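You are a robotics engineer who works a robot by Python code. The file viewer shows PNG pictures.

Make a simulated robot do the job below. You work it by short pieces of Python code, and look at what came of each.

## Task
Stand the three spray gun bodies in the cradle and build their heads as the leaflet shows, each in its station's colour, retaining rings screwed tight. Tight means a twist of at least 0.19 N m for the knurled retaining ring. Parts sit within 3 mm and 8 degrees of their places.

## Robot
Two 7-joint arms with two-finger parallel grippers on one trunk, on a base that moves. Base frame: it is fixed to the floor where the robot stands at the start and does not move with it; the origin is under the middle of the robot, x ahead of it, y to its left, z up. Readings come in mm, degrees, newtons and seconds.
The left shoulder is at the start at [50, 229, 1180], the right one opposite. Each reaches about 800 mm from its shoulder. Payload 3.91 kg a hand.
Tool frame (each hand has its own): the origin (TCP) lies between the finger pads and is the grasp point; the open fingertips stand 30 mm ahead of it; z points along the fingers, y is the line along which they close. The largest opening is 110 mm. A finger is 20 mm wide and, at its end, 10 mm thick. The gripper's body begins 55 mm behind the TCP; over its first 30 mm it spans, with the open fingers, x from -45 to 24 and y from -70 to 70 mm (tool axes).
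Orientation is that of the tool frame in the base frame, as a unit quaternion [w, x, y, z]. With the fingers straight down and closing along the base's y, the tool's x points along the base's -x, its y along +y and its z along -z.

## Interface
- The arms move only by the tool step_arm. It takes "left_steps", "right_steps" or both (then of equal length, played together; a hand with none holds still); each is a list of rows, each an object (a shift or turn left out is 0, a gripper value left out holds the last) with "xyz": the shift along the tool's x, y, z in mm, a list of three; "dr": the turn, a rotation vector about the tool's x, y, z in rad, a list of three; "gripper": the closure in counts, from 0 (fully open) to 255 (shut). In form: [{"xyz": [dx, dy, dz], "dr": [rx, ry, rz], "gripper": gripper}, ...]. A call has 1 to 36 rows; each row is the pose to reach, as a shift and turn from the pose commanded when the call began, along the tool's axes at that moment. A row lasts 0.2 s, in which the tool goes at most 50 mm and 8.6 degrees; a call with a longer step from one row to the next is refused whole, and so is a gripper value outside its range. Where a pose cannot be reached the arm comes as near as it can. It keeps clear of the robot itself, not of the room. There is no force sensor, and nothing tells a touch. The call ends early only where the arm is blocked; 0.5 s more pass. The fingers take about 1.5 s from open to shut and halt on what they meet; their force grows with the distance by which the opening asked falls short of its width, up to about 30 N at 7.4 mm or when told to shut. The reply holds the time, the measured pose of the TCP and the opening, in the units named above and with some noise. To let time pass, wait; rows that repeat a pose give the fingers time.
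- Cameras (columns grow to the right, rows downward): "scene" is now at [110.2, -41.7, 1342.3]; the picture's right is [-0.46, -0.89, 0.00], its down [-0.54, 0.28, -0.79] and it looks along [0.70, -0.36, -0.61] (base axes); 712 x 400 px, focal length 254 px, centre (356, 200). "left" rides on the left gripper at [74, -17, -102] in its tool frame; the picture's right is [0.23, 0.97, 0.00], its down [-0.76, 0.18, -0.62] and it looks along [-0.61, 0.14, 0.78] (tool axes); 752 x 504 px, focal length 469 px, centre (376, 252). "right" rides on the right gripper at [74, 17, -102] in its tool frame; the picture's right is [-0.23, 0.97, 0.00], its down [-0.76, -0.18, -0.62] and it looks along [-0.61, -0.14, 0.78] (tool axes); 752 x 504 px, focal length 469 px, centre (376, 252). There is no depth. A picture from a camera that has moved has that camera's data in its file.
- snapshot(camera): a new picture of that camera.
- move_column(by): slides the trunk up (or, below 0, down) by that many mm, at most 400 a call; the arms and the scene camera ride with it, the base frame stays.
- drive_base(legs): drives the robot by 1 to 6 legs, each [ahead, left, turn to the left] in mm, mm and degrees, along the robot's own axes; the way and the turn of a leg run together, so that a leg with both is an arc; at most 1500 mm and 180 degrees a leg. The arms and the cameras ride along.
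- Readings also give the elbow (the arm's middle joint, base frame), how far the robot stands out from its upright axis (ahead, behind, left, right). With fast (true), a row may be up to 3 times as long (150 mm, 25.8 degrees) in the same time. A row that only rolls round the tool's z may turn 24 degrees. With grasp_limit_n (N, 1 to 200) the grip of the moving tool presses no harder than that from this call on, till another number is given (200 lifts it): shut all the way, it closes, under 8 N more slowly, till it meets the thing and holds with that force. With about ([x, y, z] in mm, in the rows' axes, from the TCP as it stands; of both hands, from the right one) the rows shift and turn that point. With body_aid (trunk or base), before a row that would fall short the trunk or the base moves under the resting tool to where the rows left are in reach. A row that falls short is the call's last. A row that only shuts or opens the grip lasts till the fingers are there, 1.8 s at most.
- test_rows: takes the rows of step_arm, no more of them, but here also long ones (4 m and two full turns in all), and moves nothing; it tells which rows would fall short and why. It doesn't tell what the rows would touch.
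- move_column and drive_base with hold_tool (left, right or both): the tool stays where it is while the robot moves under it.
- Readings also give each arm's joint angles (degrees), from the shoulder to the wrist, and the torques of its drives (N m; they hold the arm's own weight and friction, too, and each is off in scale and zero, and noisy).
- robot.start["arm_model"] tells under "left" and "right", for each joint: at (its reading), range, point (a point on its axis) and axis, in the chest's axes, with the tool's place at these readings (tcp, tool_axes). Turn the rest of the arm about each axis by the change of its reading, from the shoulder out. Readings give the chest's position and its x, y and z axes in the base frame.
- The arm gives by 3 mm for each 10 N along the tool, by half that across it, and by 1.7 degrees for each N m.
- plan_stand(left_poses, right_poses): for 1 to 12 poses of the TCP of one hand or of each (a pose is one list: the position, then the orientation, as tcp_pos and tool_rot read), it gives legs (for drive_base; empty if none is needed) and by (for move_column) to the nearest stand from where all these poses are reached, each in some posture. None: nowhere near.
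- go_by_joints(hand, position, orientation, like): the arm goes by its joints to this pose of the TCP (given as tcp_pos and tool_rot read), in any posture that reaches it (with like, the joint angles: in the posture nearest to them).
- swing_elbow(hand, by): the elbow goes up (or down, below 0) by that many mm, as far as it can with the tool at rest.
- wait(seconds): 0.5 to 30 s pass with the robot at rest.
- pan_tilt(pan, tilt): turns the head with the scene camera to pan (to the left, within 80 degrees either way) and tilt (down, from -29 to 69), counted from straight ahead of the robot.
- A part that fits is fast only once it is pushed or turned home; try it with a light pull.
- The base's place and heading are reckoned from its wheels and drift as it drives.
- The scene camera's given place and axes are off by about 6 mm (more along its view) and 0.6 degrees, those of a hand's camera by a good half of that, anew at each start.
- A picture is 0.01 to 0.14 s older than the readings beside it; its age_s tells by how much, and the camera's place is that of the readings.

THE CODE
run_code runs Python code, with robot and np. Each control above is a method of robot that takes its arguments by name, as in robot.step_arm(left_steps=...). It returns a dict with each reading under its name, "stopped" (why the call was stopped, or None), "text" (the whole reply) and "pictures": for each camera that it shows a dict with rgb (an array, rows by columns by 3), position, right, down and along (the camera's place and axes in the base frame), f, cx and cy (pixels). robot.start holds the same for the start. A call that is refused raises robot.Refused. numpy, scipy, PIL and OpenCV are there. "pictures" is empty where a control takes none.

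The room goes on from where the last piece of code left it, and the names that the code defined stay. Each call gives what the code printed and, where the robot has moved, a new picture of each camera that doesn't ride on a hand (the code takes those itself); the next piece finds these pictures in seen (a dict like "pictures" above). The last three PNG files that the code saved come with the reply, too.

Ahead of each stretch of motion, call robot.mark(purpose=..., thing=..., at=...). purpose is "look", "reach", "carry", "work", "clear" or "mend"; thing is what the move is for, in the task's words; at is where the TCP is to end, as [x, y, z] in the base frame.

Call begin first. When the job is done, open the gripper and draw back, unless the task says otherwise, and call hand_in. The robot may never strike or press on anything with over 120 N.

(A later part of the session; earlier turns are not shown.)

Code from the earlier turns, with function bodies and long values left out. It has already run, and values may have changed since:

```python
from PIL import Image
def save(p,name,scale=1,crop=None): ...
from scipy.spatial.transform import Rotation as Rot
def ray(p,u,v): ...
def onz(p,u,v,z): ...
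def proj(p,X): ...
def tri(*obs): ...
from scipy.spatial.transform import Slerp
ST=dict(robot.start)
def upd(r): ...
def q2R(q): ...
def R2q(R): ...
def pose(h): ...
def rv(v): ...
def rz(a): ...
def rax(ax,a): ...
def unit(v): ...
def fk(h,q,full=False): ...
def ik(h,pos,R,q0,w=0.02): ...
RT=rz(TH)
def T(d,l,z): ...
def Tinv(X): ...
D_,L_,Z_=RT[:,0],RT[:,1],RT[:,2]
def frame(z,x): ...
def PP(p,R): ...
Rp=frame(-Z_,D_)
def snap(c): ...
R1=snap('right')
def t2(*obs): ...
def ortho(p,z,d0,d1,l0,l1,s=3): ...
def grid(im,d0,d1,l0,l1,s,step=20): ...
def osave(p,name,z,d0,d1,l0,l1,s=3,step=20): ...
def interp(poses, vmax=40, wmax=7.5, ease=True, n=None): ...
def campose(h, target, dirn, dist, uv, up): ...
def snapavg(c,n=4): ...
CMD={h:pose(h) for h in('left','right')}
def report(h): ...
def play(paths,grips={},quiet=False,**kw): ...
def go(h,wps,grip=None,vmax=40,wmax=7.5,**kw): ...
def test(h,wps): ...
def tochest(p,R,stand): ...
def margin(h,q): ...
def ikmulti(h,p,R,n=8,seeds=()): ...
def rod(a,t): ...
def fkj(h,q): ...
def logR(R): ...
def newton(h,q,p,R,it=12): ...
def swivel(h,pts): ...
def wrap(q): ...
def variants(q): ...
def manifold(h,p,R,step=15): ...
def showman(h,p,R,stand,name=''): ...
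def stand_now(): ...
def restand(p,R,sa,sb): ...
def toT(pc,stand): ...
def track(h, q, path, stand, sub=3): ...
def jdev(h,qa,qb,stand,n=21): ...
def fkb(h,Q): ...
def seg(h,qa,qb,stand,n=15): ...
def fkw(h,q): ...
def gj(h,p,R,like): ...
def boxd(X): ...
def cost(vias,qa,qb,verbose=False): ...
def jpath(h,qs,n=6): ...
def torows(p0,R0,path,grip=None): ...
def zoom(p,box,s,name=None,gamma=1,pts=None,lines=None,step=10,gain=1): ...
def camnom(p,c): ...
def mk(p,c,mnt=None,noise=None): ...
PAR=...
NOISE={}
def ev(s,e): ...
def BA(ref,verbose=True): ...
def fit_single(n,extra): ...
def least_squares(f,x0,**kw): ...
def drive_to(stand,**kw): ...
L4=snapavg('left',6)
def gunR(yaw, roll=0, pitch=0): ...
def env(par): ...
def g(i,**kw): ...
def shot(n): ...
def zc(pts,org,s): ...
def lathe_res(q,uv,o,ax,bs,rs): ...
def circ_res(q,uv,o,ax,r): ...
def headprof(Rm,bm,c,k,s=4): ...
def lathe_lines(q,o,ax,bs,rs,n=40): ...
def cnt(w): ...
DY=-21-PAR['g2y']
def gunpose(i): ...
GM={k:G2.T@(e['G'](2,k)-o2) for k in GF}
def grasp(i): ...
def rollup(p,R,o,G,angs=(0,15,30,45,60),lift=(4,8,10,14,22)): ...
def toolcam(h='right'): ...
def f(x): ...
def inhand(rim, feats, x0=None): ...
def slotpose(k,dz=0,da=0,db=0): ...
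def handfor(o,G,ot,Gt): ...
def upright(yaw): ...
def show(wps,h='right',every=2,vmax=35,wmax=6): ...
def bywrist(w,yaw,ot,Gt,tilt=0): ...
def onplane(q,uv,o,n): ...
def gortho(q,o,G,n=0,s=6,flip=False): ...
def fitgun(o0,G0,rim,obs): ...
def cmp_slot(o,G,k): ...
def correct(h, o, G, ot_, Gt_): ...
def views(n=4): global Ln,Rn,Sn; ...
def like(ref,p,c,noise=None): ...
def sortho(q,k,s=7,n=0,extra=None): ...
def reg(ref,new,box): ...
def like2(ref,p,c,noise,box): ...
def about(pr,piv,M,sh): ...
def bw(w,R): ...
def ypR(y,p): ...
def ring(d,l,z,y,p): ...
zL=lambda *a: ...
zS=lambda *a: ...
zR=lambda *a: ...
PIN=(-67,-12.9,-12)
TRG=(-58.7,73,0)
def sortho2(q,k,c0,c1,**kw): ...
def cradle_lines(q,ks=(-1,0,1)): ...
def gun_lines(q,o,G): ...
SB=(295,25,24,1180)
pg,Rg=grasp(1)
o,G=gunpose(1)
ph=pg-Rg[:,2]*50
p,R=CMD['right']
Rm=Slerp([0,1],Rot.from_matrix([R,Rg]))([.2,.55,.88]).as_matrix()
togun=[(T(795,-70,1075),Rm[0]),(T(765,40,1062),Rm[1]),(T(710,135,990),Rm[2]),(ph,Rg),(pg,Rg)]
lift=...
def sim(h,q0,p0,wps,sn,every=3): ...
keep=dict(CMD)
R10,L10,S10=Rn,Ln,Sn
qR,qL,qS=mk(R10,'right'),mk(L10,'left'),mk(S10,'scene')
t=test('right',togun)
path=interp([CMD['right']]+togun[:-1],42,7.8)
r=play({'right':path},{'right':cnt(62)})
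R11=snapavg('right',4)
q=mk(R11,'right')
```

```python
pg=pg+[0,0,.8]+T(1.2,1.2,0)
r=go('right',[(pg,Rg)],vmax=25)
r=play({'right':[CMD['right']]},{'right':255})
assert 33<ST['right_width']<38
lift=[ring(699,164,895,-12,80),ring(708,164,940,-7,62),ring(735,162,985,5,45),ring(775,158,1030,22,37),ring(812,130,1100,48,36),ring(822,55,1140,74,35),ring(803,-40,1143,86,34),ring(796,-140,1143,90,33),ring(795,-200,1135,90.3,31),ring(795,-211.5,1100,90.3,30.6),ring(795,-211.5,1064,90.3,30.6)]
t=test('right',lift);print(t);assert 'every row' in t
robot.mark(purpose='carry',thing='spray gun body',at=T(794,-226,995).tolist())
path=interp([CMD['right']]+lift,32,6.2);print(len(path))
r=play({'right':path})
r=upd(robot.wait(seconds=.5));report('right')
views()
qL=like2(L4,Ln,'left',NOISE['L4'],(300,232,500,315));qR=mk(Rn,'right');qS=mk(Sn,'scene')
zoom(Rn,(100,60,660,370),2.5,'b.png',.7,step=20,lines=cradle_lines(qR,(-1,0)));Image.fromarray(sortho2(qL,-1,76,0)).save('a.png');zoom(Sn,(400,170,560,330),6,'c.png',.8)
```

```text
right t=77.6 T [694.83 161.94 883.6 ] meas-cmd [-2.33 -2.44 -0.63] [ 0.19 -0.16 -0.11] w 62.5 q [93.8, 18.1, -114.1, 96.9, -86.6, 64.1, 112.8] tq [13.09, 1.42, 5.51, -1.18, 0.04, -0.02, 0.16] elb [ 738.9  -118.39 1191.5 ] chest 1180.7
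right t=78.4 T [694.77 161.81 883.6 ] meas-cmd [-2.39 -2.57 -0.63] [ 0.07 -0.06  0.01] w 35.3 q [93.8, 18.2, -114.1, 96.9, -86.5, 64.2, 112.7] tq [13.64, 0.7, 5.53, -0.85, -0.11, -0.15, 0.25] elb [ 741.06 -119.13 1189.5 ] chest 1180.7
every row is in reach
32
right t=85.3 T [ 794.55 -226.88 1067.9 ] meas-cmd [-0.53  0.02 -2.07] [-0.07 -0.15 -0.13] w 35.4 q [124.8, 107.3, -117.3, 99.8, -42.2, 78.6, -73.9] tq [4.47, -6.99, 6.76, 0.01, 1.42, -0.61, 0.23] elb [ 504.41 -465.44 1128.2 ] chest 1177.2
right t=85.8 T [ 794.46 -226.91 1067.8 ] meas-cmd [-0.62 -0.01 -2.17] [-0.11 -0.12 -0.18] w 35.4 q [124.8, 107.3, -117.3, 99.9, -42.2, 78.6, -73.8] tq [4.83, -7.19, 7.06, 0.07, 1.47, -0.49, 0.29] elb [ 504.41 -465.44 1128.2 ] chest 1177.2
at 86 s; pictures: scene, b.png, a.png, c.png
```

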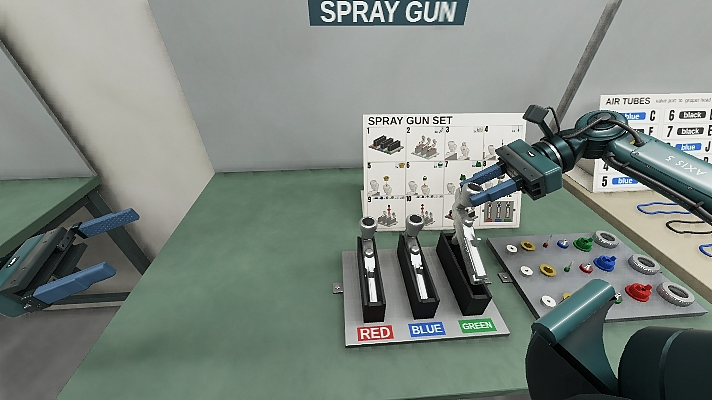

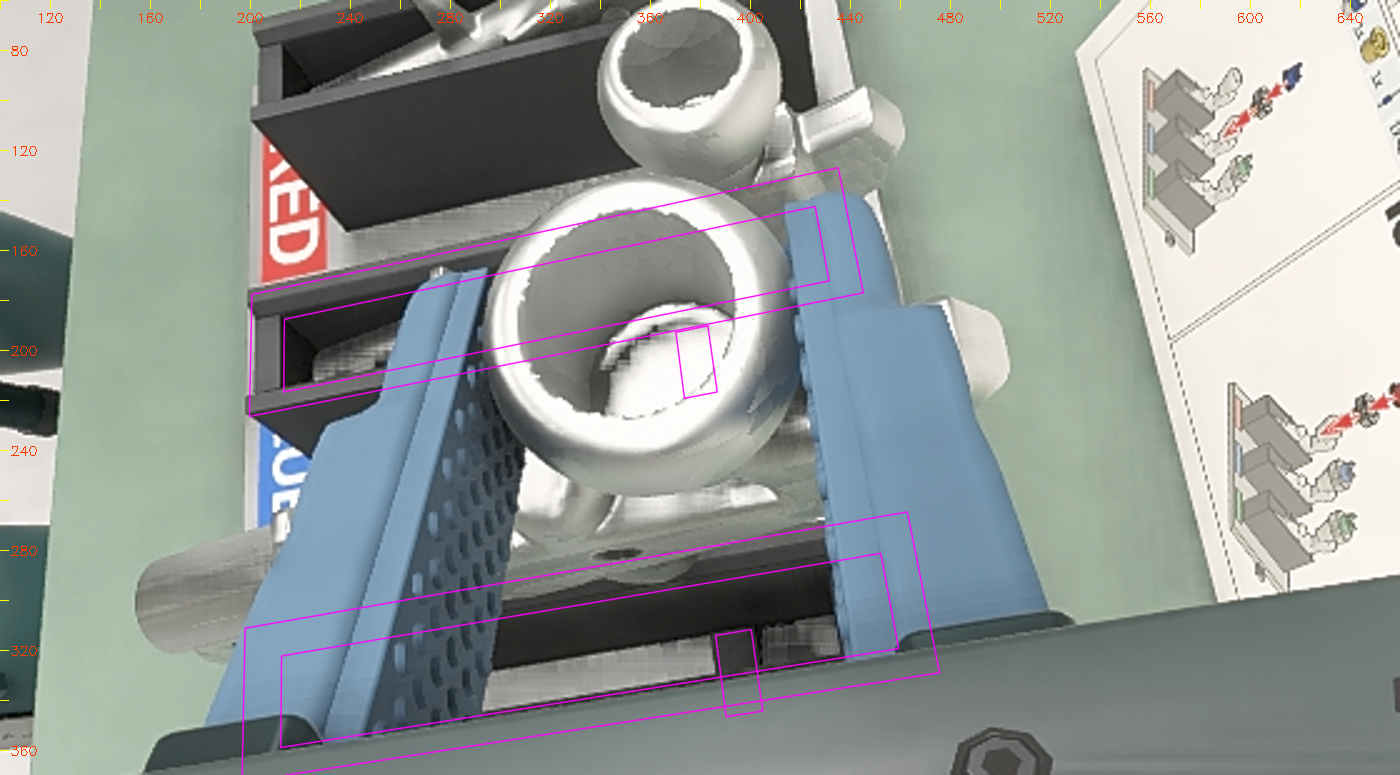

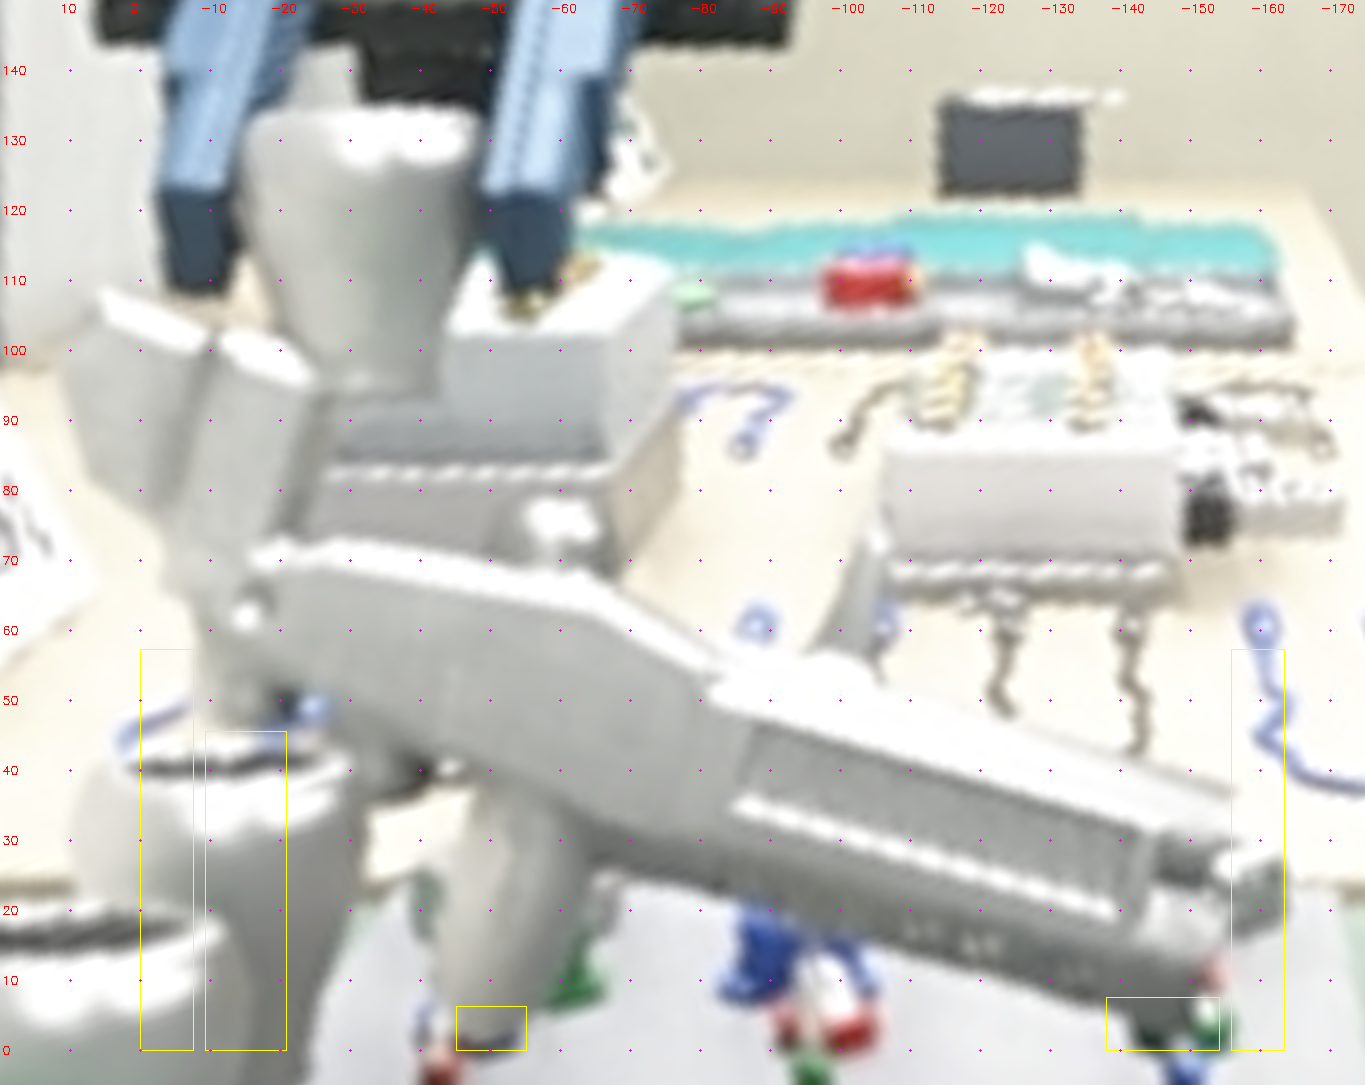

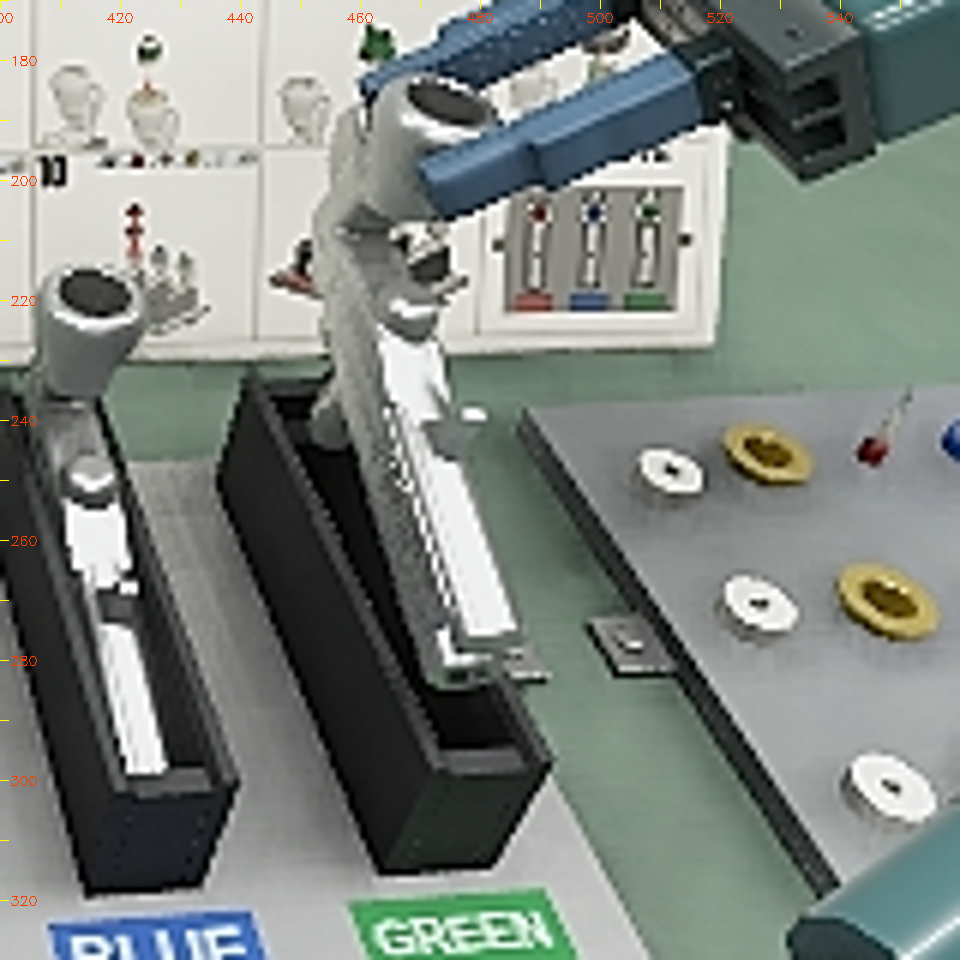

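```python
rim=zc([(517,325),(526,272),(557,230),(607,210),(662,211),(712,238),(735,293),(728,343),(694,392),(642,415),(582,408),(537,376)],(100,60),2.5)
C=env(PAR)['C'];oL=lambda a,c:proj(qL,C(a,-PAR['P'],76+c))
obs2=[(qR,'hole',zR(618,553),.7),(qR,(-96,124,0),zR(141,604),1.5),(qR,(-118,20,0),zR(647,544),1.5),(qL,PIN,oL(-15.2,62.2),1),(qL,TRG,oL(-105.3,73),.7),(qL,(-127,19,0),oL(-50,1.5),.7)]
og,Gg=fitgun(*slotpose(-1,76),(qR,rim),obs2);cmp_slot(og,Gg,-1)
zoom(Rn,(130,130,520,350),4,'b.png',.6,step=20,lines=cradle_lines(qR,(0,-1))+gun_lines(qR,og,Gg))
zoom(Sn,(420,170,520,330),7,'c.png',.8,lines=cradle_lines(qS,(-1,))+gun_lines(qS,og,Gg))
```

```text
res [-1.73 -0.3  -0.78  0.67  3.44 -1.21  1.   -1.62 -0.17 -0.88  0.1  -1.92]
offset [-1.05 -1.45 75.88] turn d,l,z [ 6.55  0.12 -0.15] spur [-1.3  12.98 76.73] hend [-1.28 12.55 76.86]
at 86 s; pictures: b.png, c.png
```

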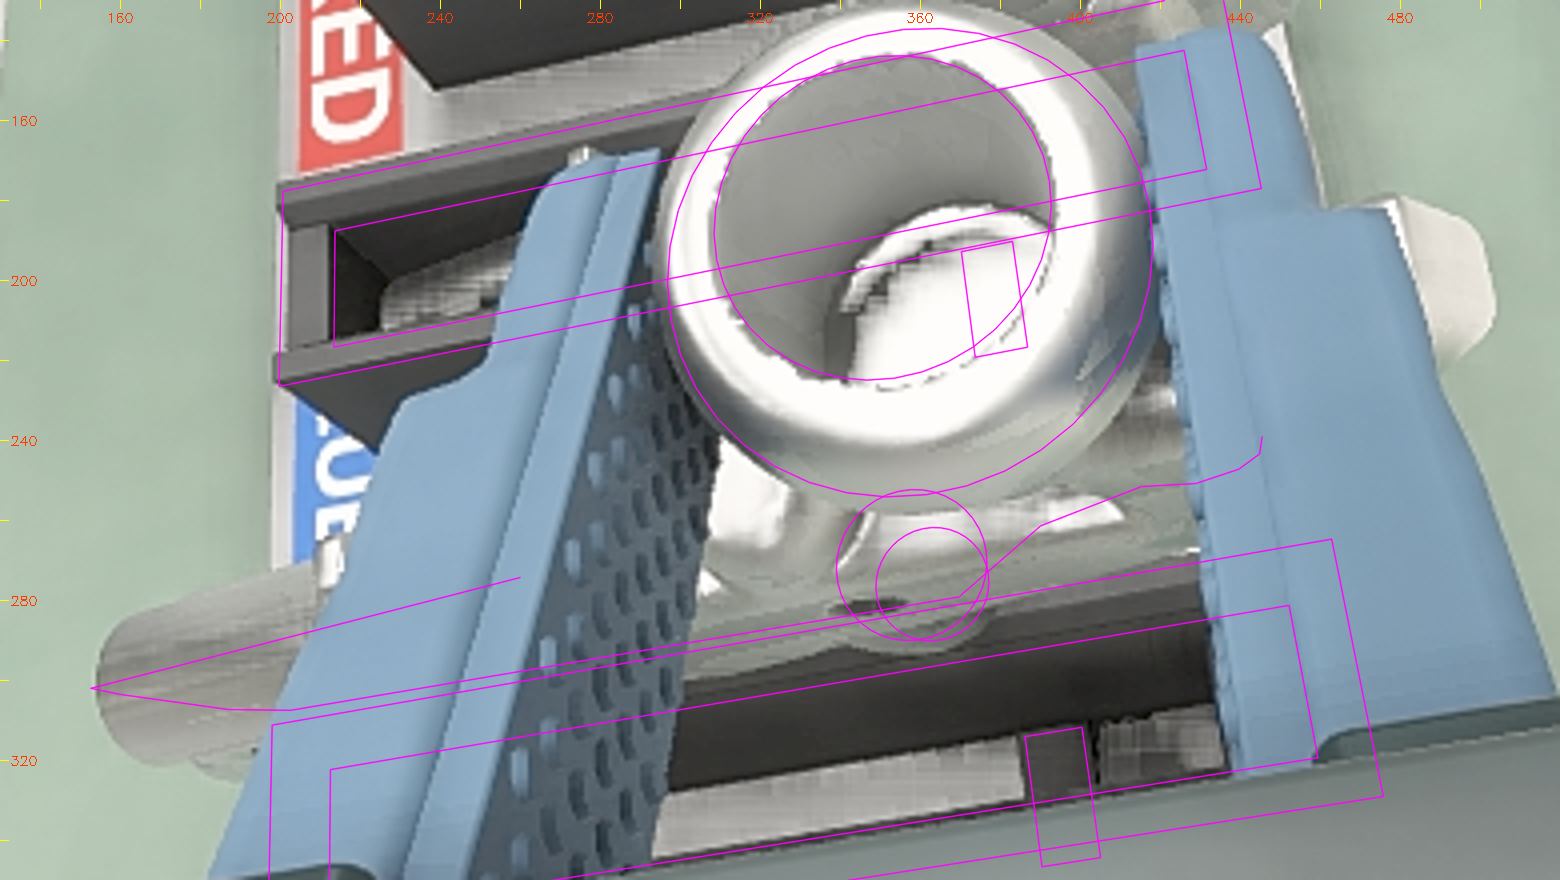

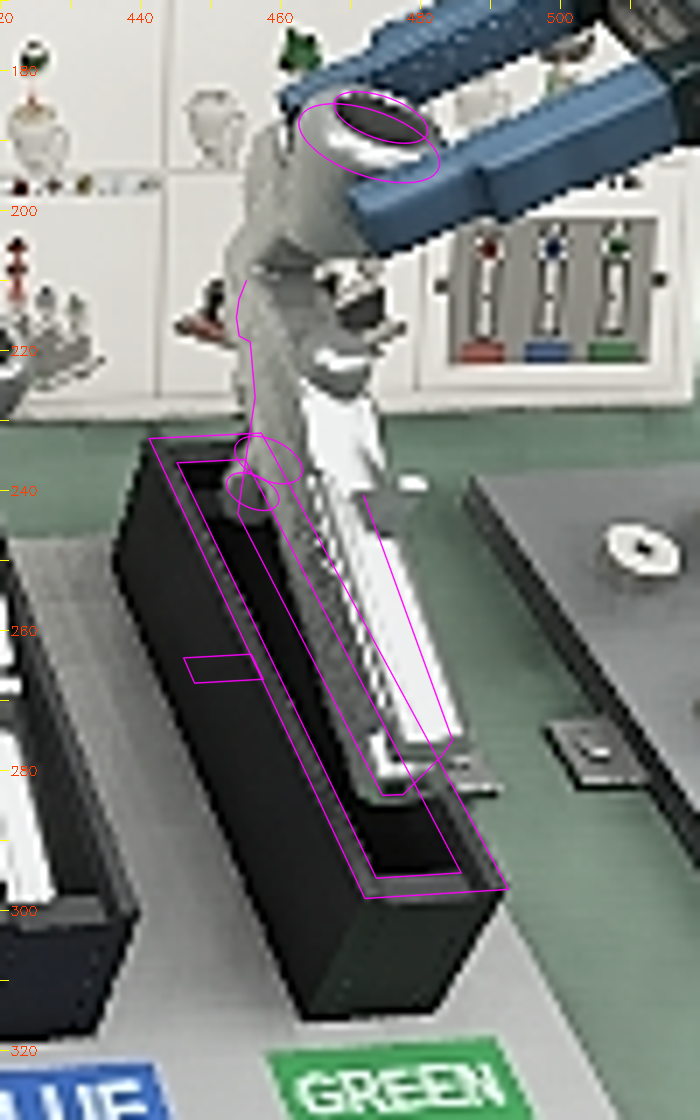

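```python
b0=CMD['right'];M=rax(D_,-6.2)
w1=about(b0,og,M,T(-.1,1.3,-7));w2=about(b0,og,M,T(-.1,1.3,-59))
r=go('right',[w1,w2],vmax=10,wmax=3)
r=upd(robot.wait(seconds=.5));report('right')
views()
qL=like2(L4,Ln,'left',NOISE['L4'],(300,232,500,315));qR=mk(Rn,'right')
Image.fromarray(sortho2(qL,-1,17,0)).save('a.png');zoom(Rn,(100,100,660,370),2.5,'b.png',.7,step=20)
```

```text
right t=87.9 T [ 792.97 -226.9  1013.3 ] meas-cmd [-2.01 -1.28  0.75] [-0.06 -0.1  -0.08] w 35.4 q [123.4, 106.8, -123.9, 100.7, -48.0, 73.8, -77.3] tq [4.46, -6.93, 6.94, 0.29, 1.38, -0.41, 0.26] elb [ 508.05 -465.88 1125.5 ] chest 1179.0
right t=88.4 T [ 792.84 -226.83 1013.3 ] meas-cmd [-2.14 -1.22  0.75] [-0.05 -0.18 -0.29] w 35.4 q [123.4, 106.8, -123.8, 100.7, -48.0, 73.8, -77.3] tq [5.01, -6.44, 7.05, 0.4, 1.33, -0.31, 0.28] elb [ 508.05 -465.88 1125.5 ] chest 1179.0
at 88 s; pictures: scene, a.png, b.png
```

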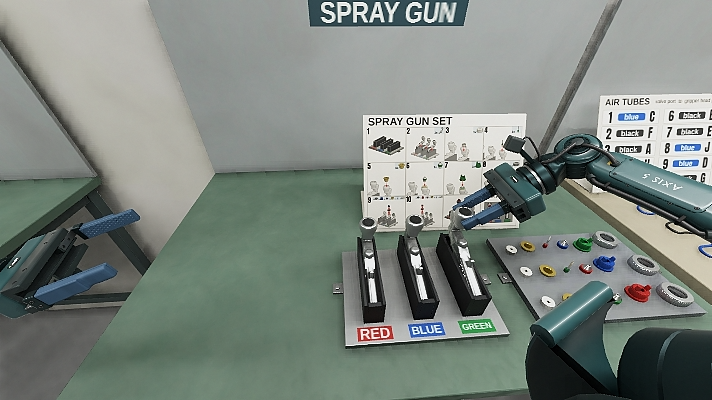

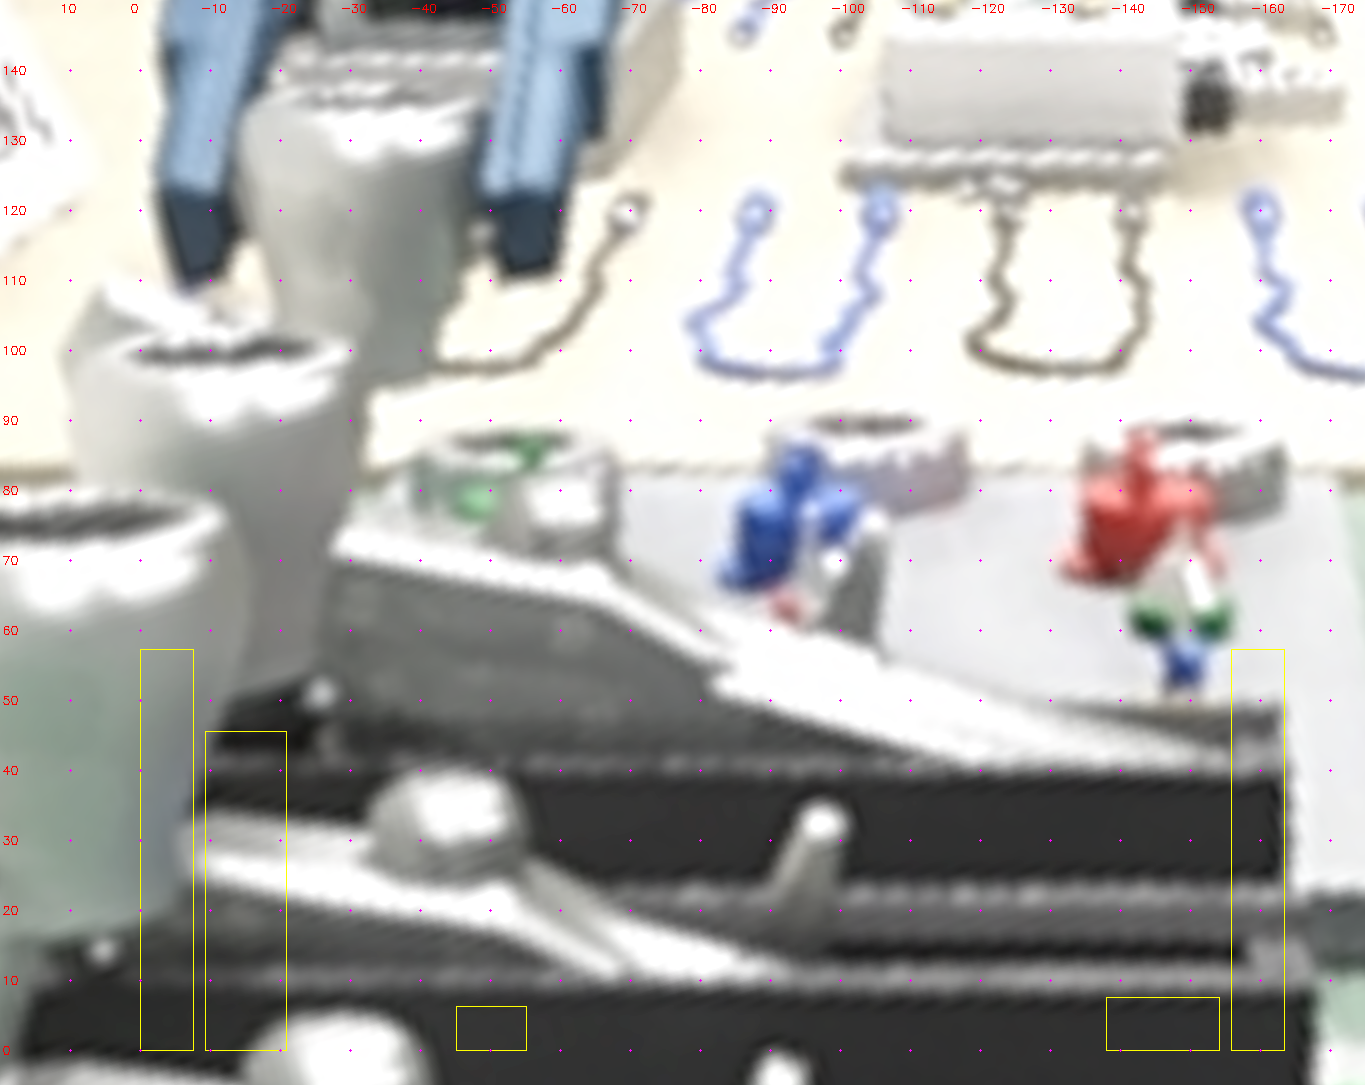

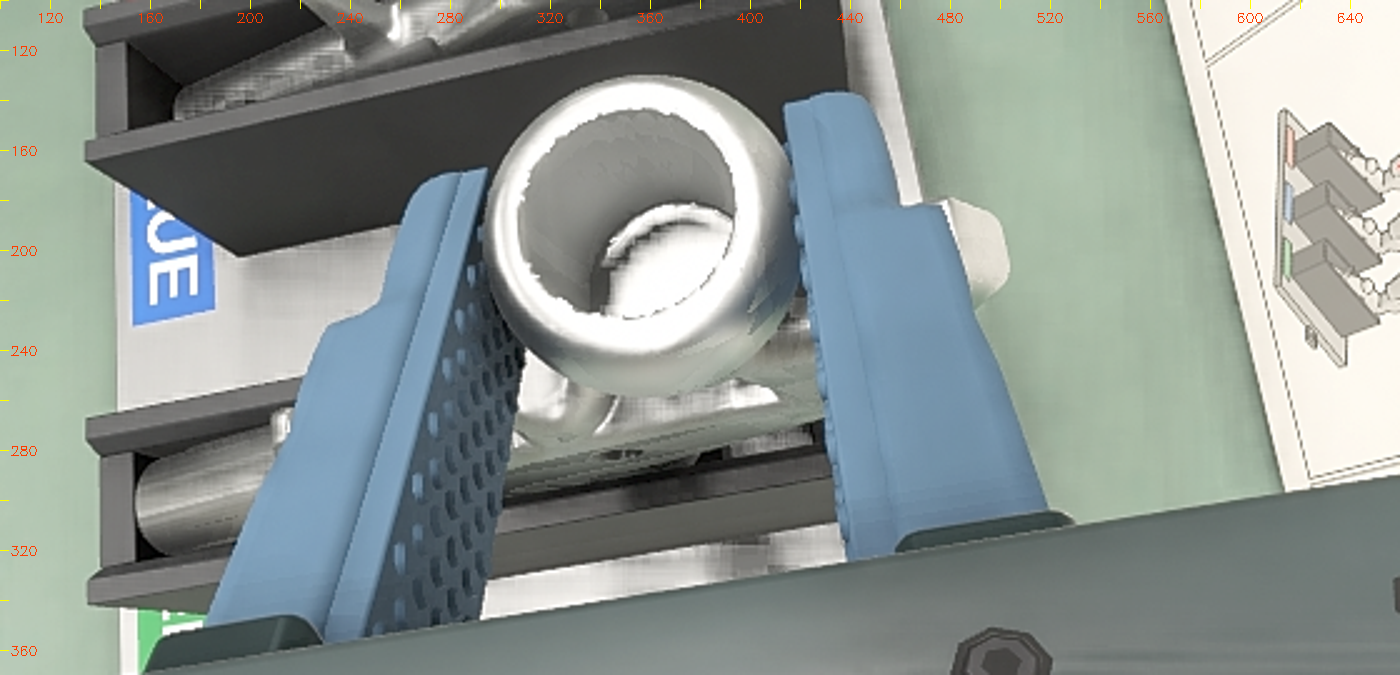

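```python
b0=CMD['right'];kn=C(-15,-PAR['P'],70)
wps=[(b0[0]+T(0,.5,-4),b0[1]),(b0[0]+T(0,.5,-13),b0[1]),about(b0,kn,rax(L_,1.1),T(.5,.5,-20.5))]
r=go('right',wps,vmax=4,wmax=1)
r=upd(robot.wait(seconds=.5));report('right')
views()
qL=like2(L4,Ln,'left',NOISE['L4'],(300,232,500,315));qR=mk(Rn,'right')
Image.fromarray(sortho2(qL,-1,0,0)).save('a.png');zoom(Rn,(100,100,660,370),2.5,'b.png',.7,step=20)
```

```text
right t=89.9 T [ 795.78 -226.14  995.2 ] meas-cmd [-1.25 -1.02  2.86] [ 0.39  0.05 -0.05] w 35.4 q [120.0, 104.8, -125.7, 98.8, -45.0, 71.2, -81.1] tq [2.49, -6.01, 4.58, 0.17, 0.11, -0.41, 0.18] elb [ 514.91 -464.89 1138.1 ] chest 1179.8
right t=90.4 T [ 795.75 -226.05  995.2 ] meas-cmd [-1.28 -0.93  2.86] [ 0.39  0.05 -0.05] w 35.4 q [120.0, 104.8, -125.7, 98.8, -45.0, 71.2, -81.0] tq [2.7, -5.33, 4.64, 0.03, 0.09, -0.17, 0.13] elb [ 514.91 -464.89 1138.1 ] chest 1179.6
at 90 s; pictures: scene, a.png, b.png
```

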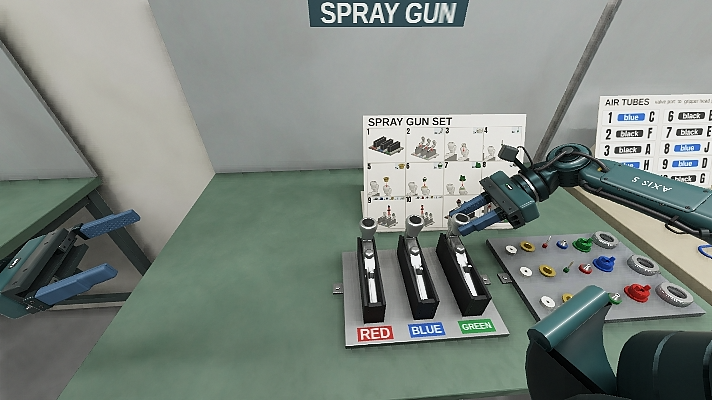

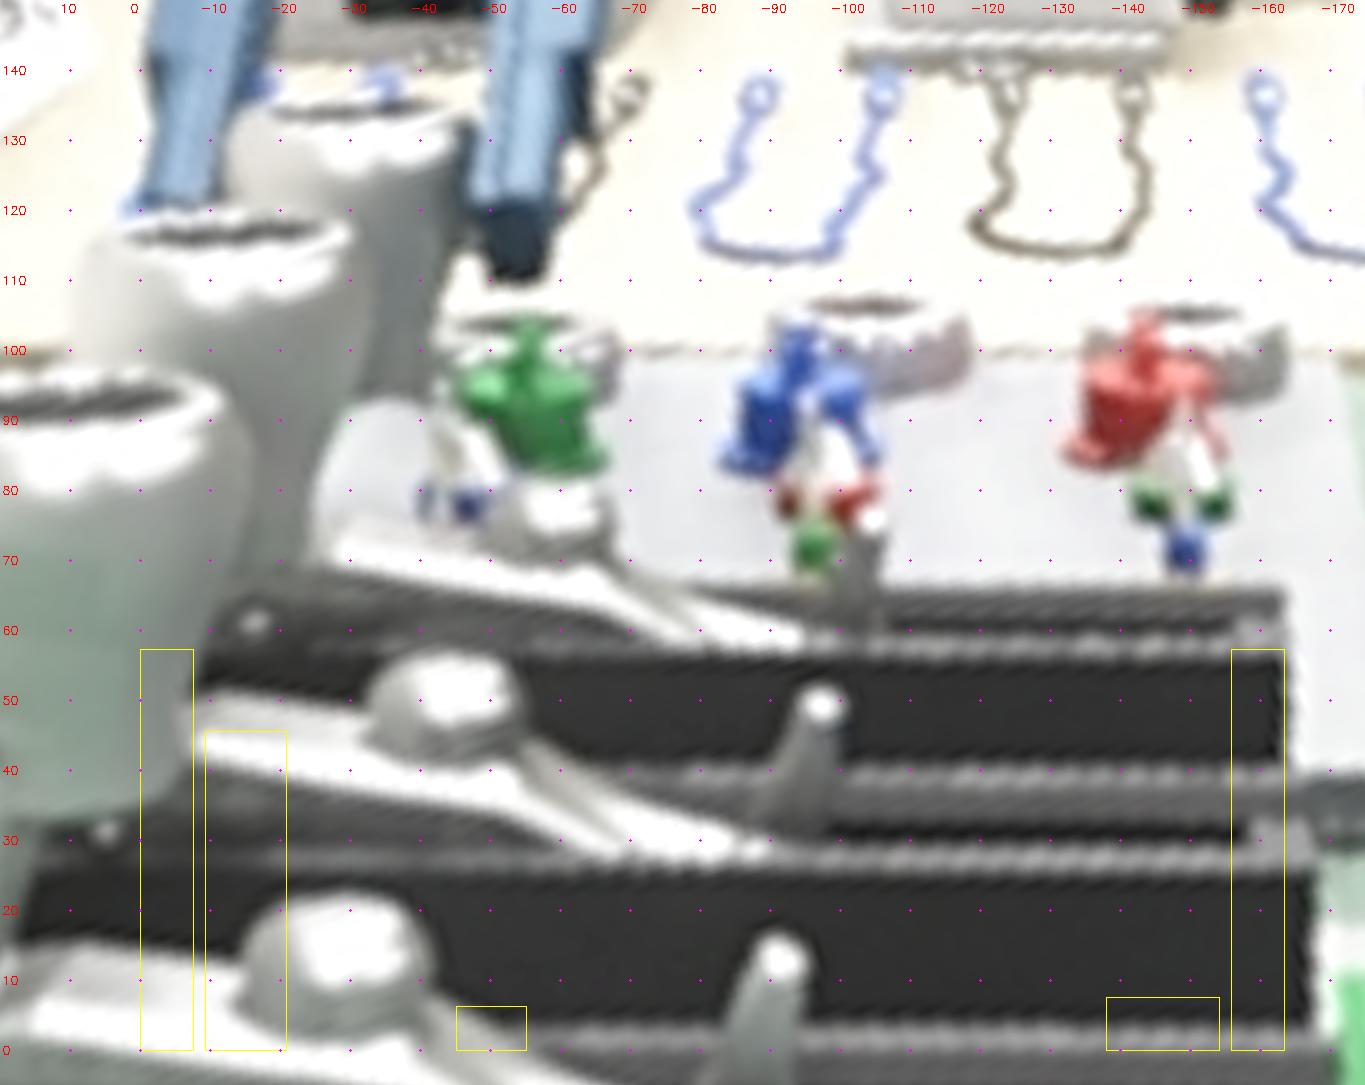

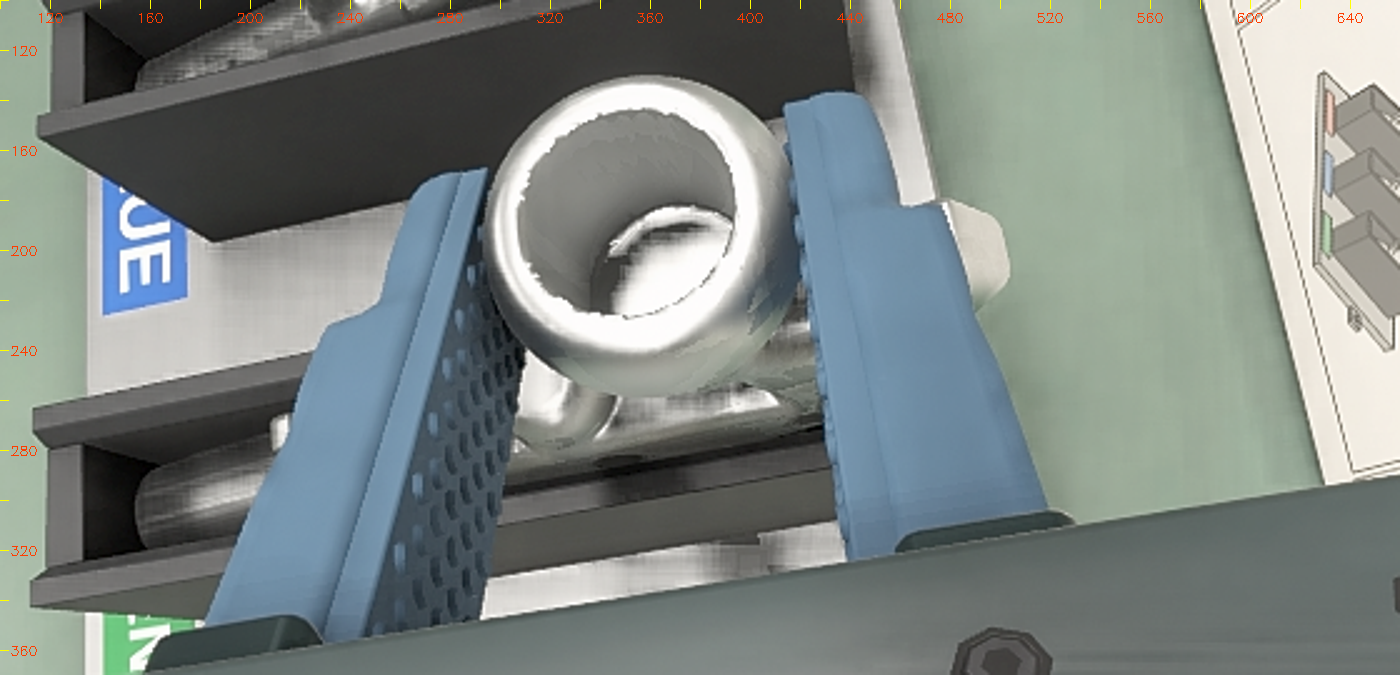

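```python
p,R=CMD['right']
robot.mark(purpose='clear',thing='spray gun body',at=(p-R[:,2]*25+[0,0,55]).tolist())
r=play({'right':[(p+[0,0,2],R)]},{'right':cnt(50)})
p,R=CMD['right']
r=go('right',[(p-R[:,2]*10+[0,0,25],R),(p-R[:,2]*25+[0,0,55],R)],vmax=30)
SC=(325,-80,-5,1180)
HEAD={c:C(-31,k*PAR['P'],133.5) for c,k in(('green',-1),('blue',0),('red',1))}
robot.mark(purpose='reach',thing='white seal',at=T(809,-370,900).tolist())
r=drive_to(SC,hold_tool='both')
camL=T(745,135,1078)
losL=unit(HEAD['green']+[0,0,5]-camL)
pL,RL=campose('left',HEAD['green']+[0,0,5],losL,np.linalg.norm(HEAD['green']-camL),(376,185),rax(losL,168)@Z_)
print(Tinv(pL),RT.T@RL,[np.round(Tinv(pL+RL@v)) for v in([-10,65,30],[-10,-65,30],[10,65,30],[10,-65,30],[-45,70,-55],[-45,-70,-55],[0,0,-190])])
show([(pL,RL)],'left')
p,R=CMD['right'];Rm=Slerp([0,1],Rot.from_matrix([R,Rp]))([.5]).as_matrix()
wr=[(T(815,-330,1065),Rm[0]),(T(830,-420,985),Rp)];show(wr)
```

```text
right t=91.1 T [ 795.78 -226.46  993.1 ] meas-cmd [-1.24 -1.34 -1.24] [0.28 0.07 0.06] w 49.8 q [120.0, 104.7, -125.8, 98.5, -44.9, 71.4, -81.4] tq [4.51, -5.35, 5.94, -0.54, 0.46, -0.72, 0.17] elb [ 512.13 -465.42 1133.  ] chest 1179.6
right t=92.3 T [ 794.96 -248.63 1064.4 ] meas-cmd [-2.47 -3.5   0.09] [ 0.38  0.12 -0.2 ] w 50.2 q [120.4, 106.1, -112.5, 97.7, -45.7, 82.4, -72.8] tq [3.99, -6.55, 5.9, -0.23, 0.82, -0.3, 0.18] elb [ 506.62 -468.17 1139.2 ] chest 1179.6
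None [ 322.7  -82.1   -5.2 1175.9]
left t=97.0 T [ 701.75  374.36 1055.8 ] meas-cmd [0. 0. 0.] [0. 0. 0.] w 110.1 q [30.5, 97.4, -71.1, 77.2, 26.1, 97.4, -125.3] tq [5.17, 10.6, 5.35, -1.17, 0.74, 0.53, 0.17] elb [ 419.37  452.38 1197.  ] chest 1175.9
right t=97.0 T [ 794.2  -249.21 1064.5 ] meas-cmd [0. 0. 0.] [0. 0. 0.] w 50.2 q [109.1, 48.3, -117.0, 92.2, -23.5, 55.7, -78.5] tq [12.92, -0.45, 6.06, -1.42, 0.58, -0.19, 0.2] elb [ 541.06 -551.92 1239.4 ] chest 1175.9
[ 759.58   16.45 1037.71] [[-0.09 -0.97  0.24]
 [ 0.28 -0.26 -0.92]
 [ 0.95 -0.01  0.3 ]] [array([ 705.,  -31., 1036.]), array([ 831.,    3., 1038.]), array([ 703.,  -25., 1055.]), array([ 829.,    8., 1057.]), array([683.,  37., 977.]), array([818.,  72., 979.]), array([714., 192., 981.])]
[  31.   97.  -70.   87.   26.   89. -128.] e [ 418.  450. 1195.] w [ 653.  500. 1015.] tcp [ 710.  322. 1053.]
[  32.   95.  -68.   97.   26.   78. -132.] e [ 424.  450. 1185.] w [ 666.  432. 1008.] tcp [ 721.  255. 1050.]
[  34.   89.  -67.  105.   26.   66. -135.] e [ 440.  448. 1162.] w [ 680.  365. 1000.] tcp [ 732.  188. 1046.]
[  35.   81.  -66.  110.   25.   55. -137.] e [ 465.  440. 1127.] w [693. 297. 993.] tcp [ 743.  121. 1043.]
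[  37.   71.  -65.  111.   24.   45. -140.] e [ 497.  420. 1086.] w [707. 229. 985.] tcp [ 754.   53. 1040.]
[  38.   65.  -66.  111.   23.   40. -141.] e [ 517.  403. 1064.] w [714. 192. 981.] tcp [ 760.   16. 1038.]
every row is in reach
[ 111.   48. -118.   93.  -24.   55.  -75.] e [ 540. -552. 1244.] w [ 794. -404. 1181.] tcp [ 796. -254. 1065.]
[ 116.   49. -123.   94.  -28.   52.  -63.] e [ 530. -555. 1261.] w [ 785. -410. 1194.] tcp [ 801. -272. 1065.]
[ 120.   49. -126.   95.  -34.   51.  -49.] e [ 523. -555. 1272.] w [ 780. -413. 1207.] tcp [ 805. -290. 1065.]
[ 122.   49. -127.   96.  -41.   52.  -34.] e [ 519. -555. 1280.] w [ 777. -415. 1219.] tcp [ 810. -308. 1065.]
[ 124.   49. -127.   95.  -48.   55.  -20.] e [ 518. -553. 1285.] w [ 779. -415. 1230.] tcp [ 814. -327. 1065.]
[ 123.   48. -127.   93.  -54.   59.   -8.] e [ 521. -550. 1287.] w [ 784. -414. 1235.] tcp [ 819. -347. 1061.]
[ 122.   47. -126.   91.  -60.   63.    3.] e [ 529. -546. 1283.] w [ 793. -414. 1228.] tcp [ 822. -367. 1047.]
[ 118.   45. -126.   88.  -65.   67.   13.] e [ 540. -541. 1275.] w [ 805. -415. 1212.] tcp [ 826. -387. 1025.]
[ 114.   43. -126.   84.  -69.   71.   22.] e [ 553. -534. 1263.] w [ 821. -418. 1190.] tcp [ 828. -408. 1000.]
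[ 111.   42. -124.   81.  -71.   74.   26.] e [ 561. -531. 1252.] w [ 830. -420. 1175.] tcp [ 830. -420.  985.]
every row is in reach
at 97 s; pictures: scene
```

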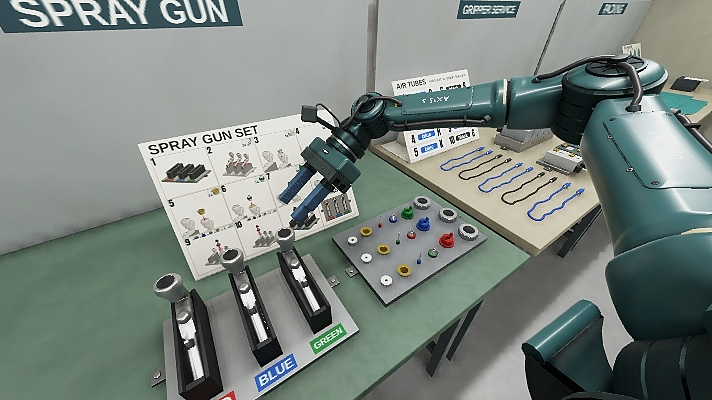

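```python
pa=interp([CMD['right']]+wr,40,7.8);pb=interp([CMD['left'],(pL,RL)],n=len(pa))
r=play({'right':pa,'left':pb},{'right':cnt(34)})
r=upd(robot.wait(seconds=.5));report('right');report('left')
views(8);R12,L12,S12=Rn,Ln,Sn
save(R12,'a.png',2);zoom(L12,(230,100,560,340),4.5,'b.png',.9,lines=cradle_lines(mk(L12,'left')))
```

```text
right t=100.7 T [ 829.79 -420.45  985.4 ] meas-cmd [-0.21 -0.45  0.4 ] [ 0.13 -0.09  0.11] w 34.5 q [111.5, 42.3, -124.6, 81.2, -70.7, 73.7, 25.8] tq [13.65, -1.36, 5.07, -2.01, -0.08, -0.08, 0.17] elb [ 558.01 -532.02 1255.  ] chest 1174.6
left t=100.7 T [ 759.28   15.33 1039.5 ] meas-cmd [-0.3  -1.12  1.79] [0.18 0.07 0.23] w 110.1 q [38.5, 65.2, -66.1, 112.2, 24.6, 39.0, -142.6] tq [9.02, 4.79, 6.01, 3.24, 0.37, 0.63, 0.19] elb [ 518.18  405.6  1066.  ] chest 1174.6
right t=101.2 T [ 829.76 -420.36  985.5 ] meas-cmd [-0.24 -0.36  0.5 ] [ 0.13 -0.09  0.24] w 34.5 q [111.6, 42.4, -124.6, 81.2, -70.7, 73.7, 25.8] tq [14.25, -0.98, 5.28, -2.09, -0.05, -0.03, 0.19] elb [ 558.01 -532.02 1255.  ] chest 1174.6
left t=101.2 T [ 759.12   15.49 1039.4 ] meas-cmd [-0.46 -0.97  1.69] [0.08 0.02 0.11] w 110.1 q [38.5, 65.2, -66.0, 112.3, 24.6, 39.0, -142.6] tq [9.11, 4.83, 6.26, 3.31, 0.4, 0.62, 0.17] elb [ 518.18  405.6  1066.  ] chest 1174.6
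at 101 s; pictures: scene, a.png, b.png
```

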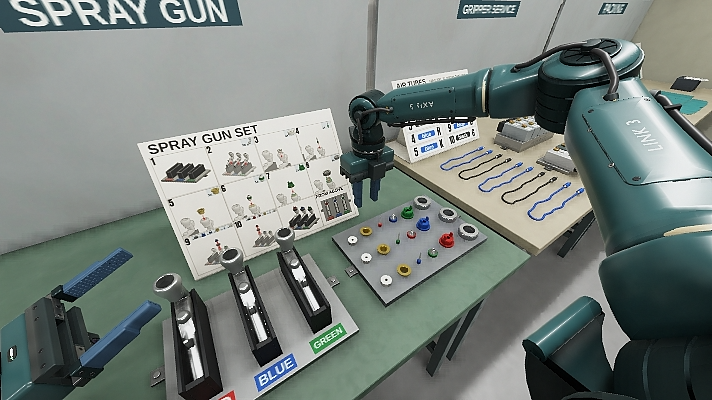

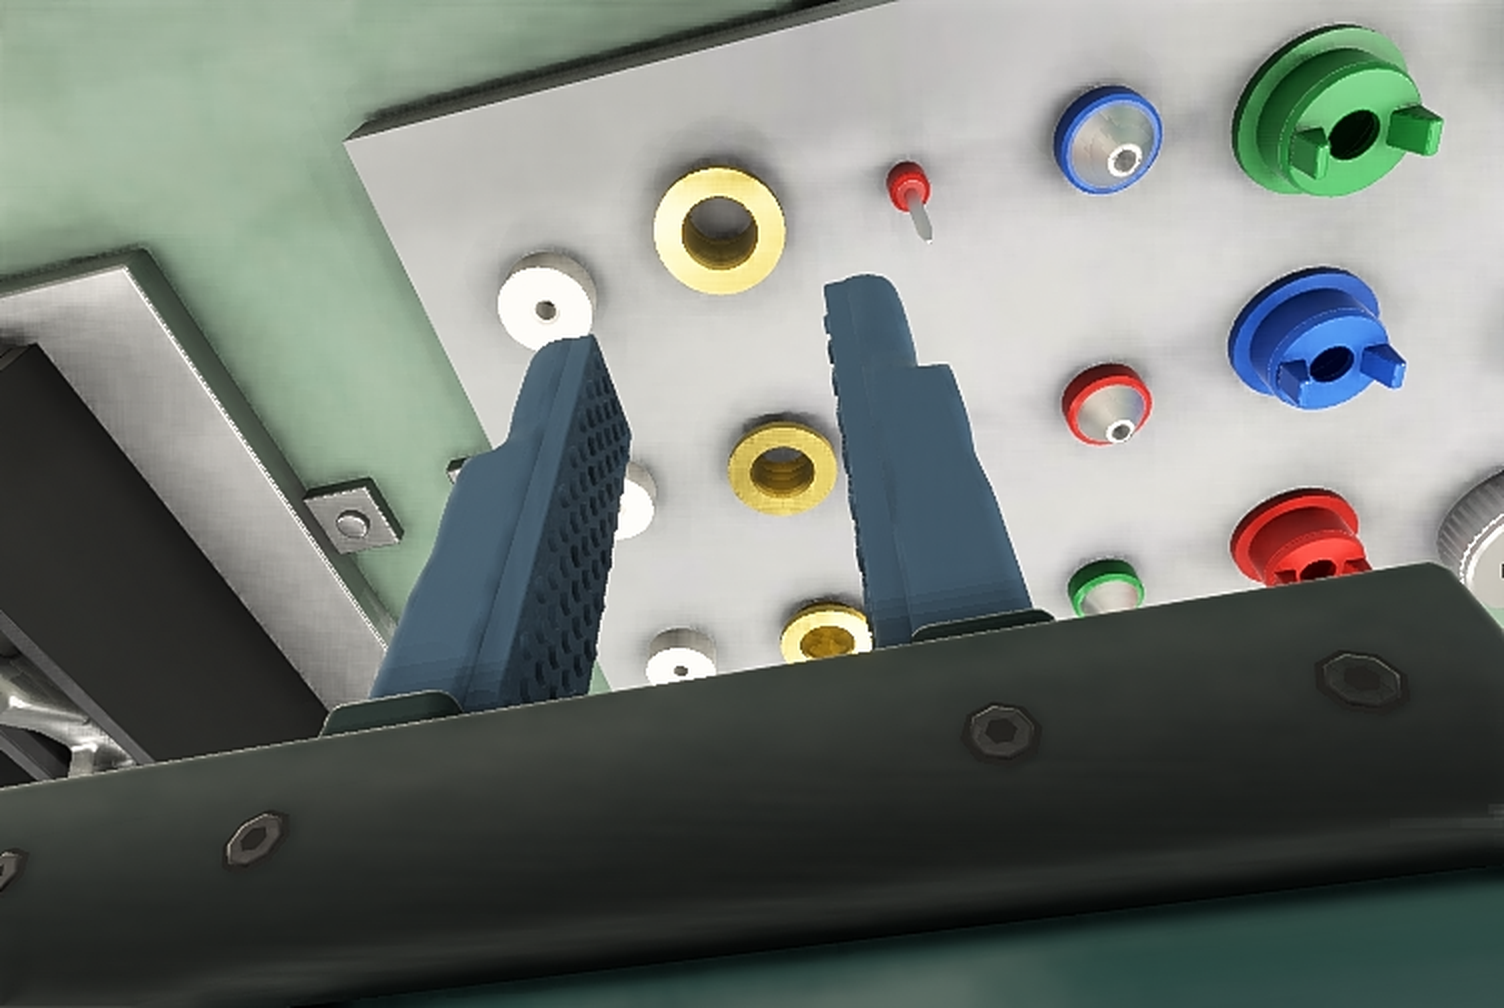

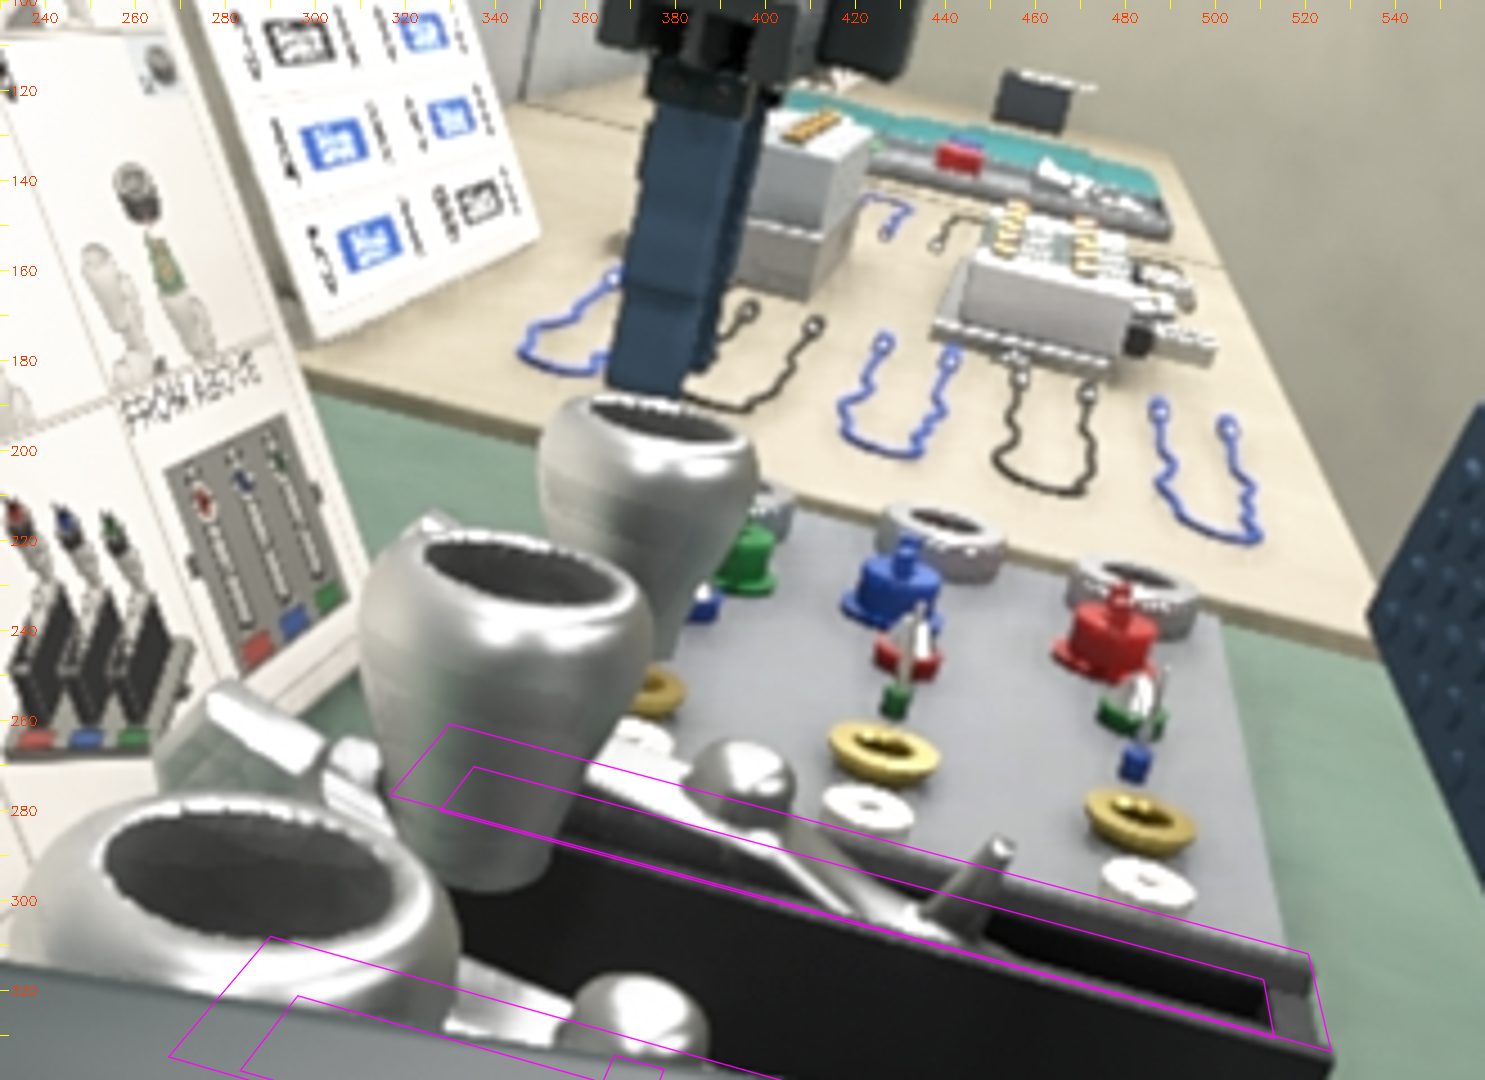

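```python
zoom(R12,(240,60,490,185),7,'a.png',1.2)
zoom(R12,(515,5,752,320),4,'b.png',.8)
zoom(R1,(65,60,520,240),4,'c.png',1.1)
```

```text
at 101 s; pictures: a.png, b.png, c.png
```

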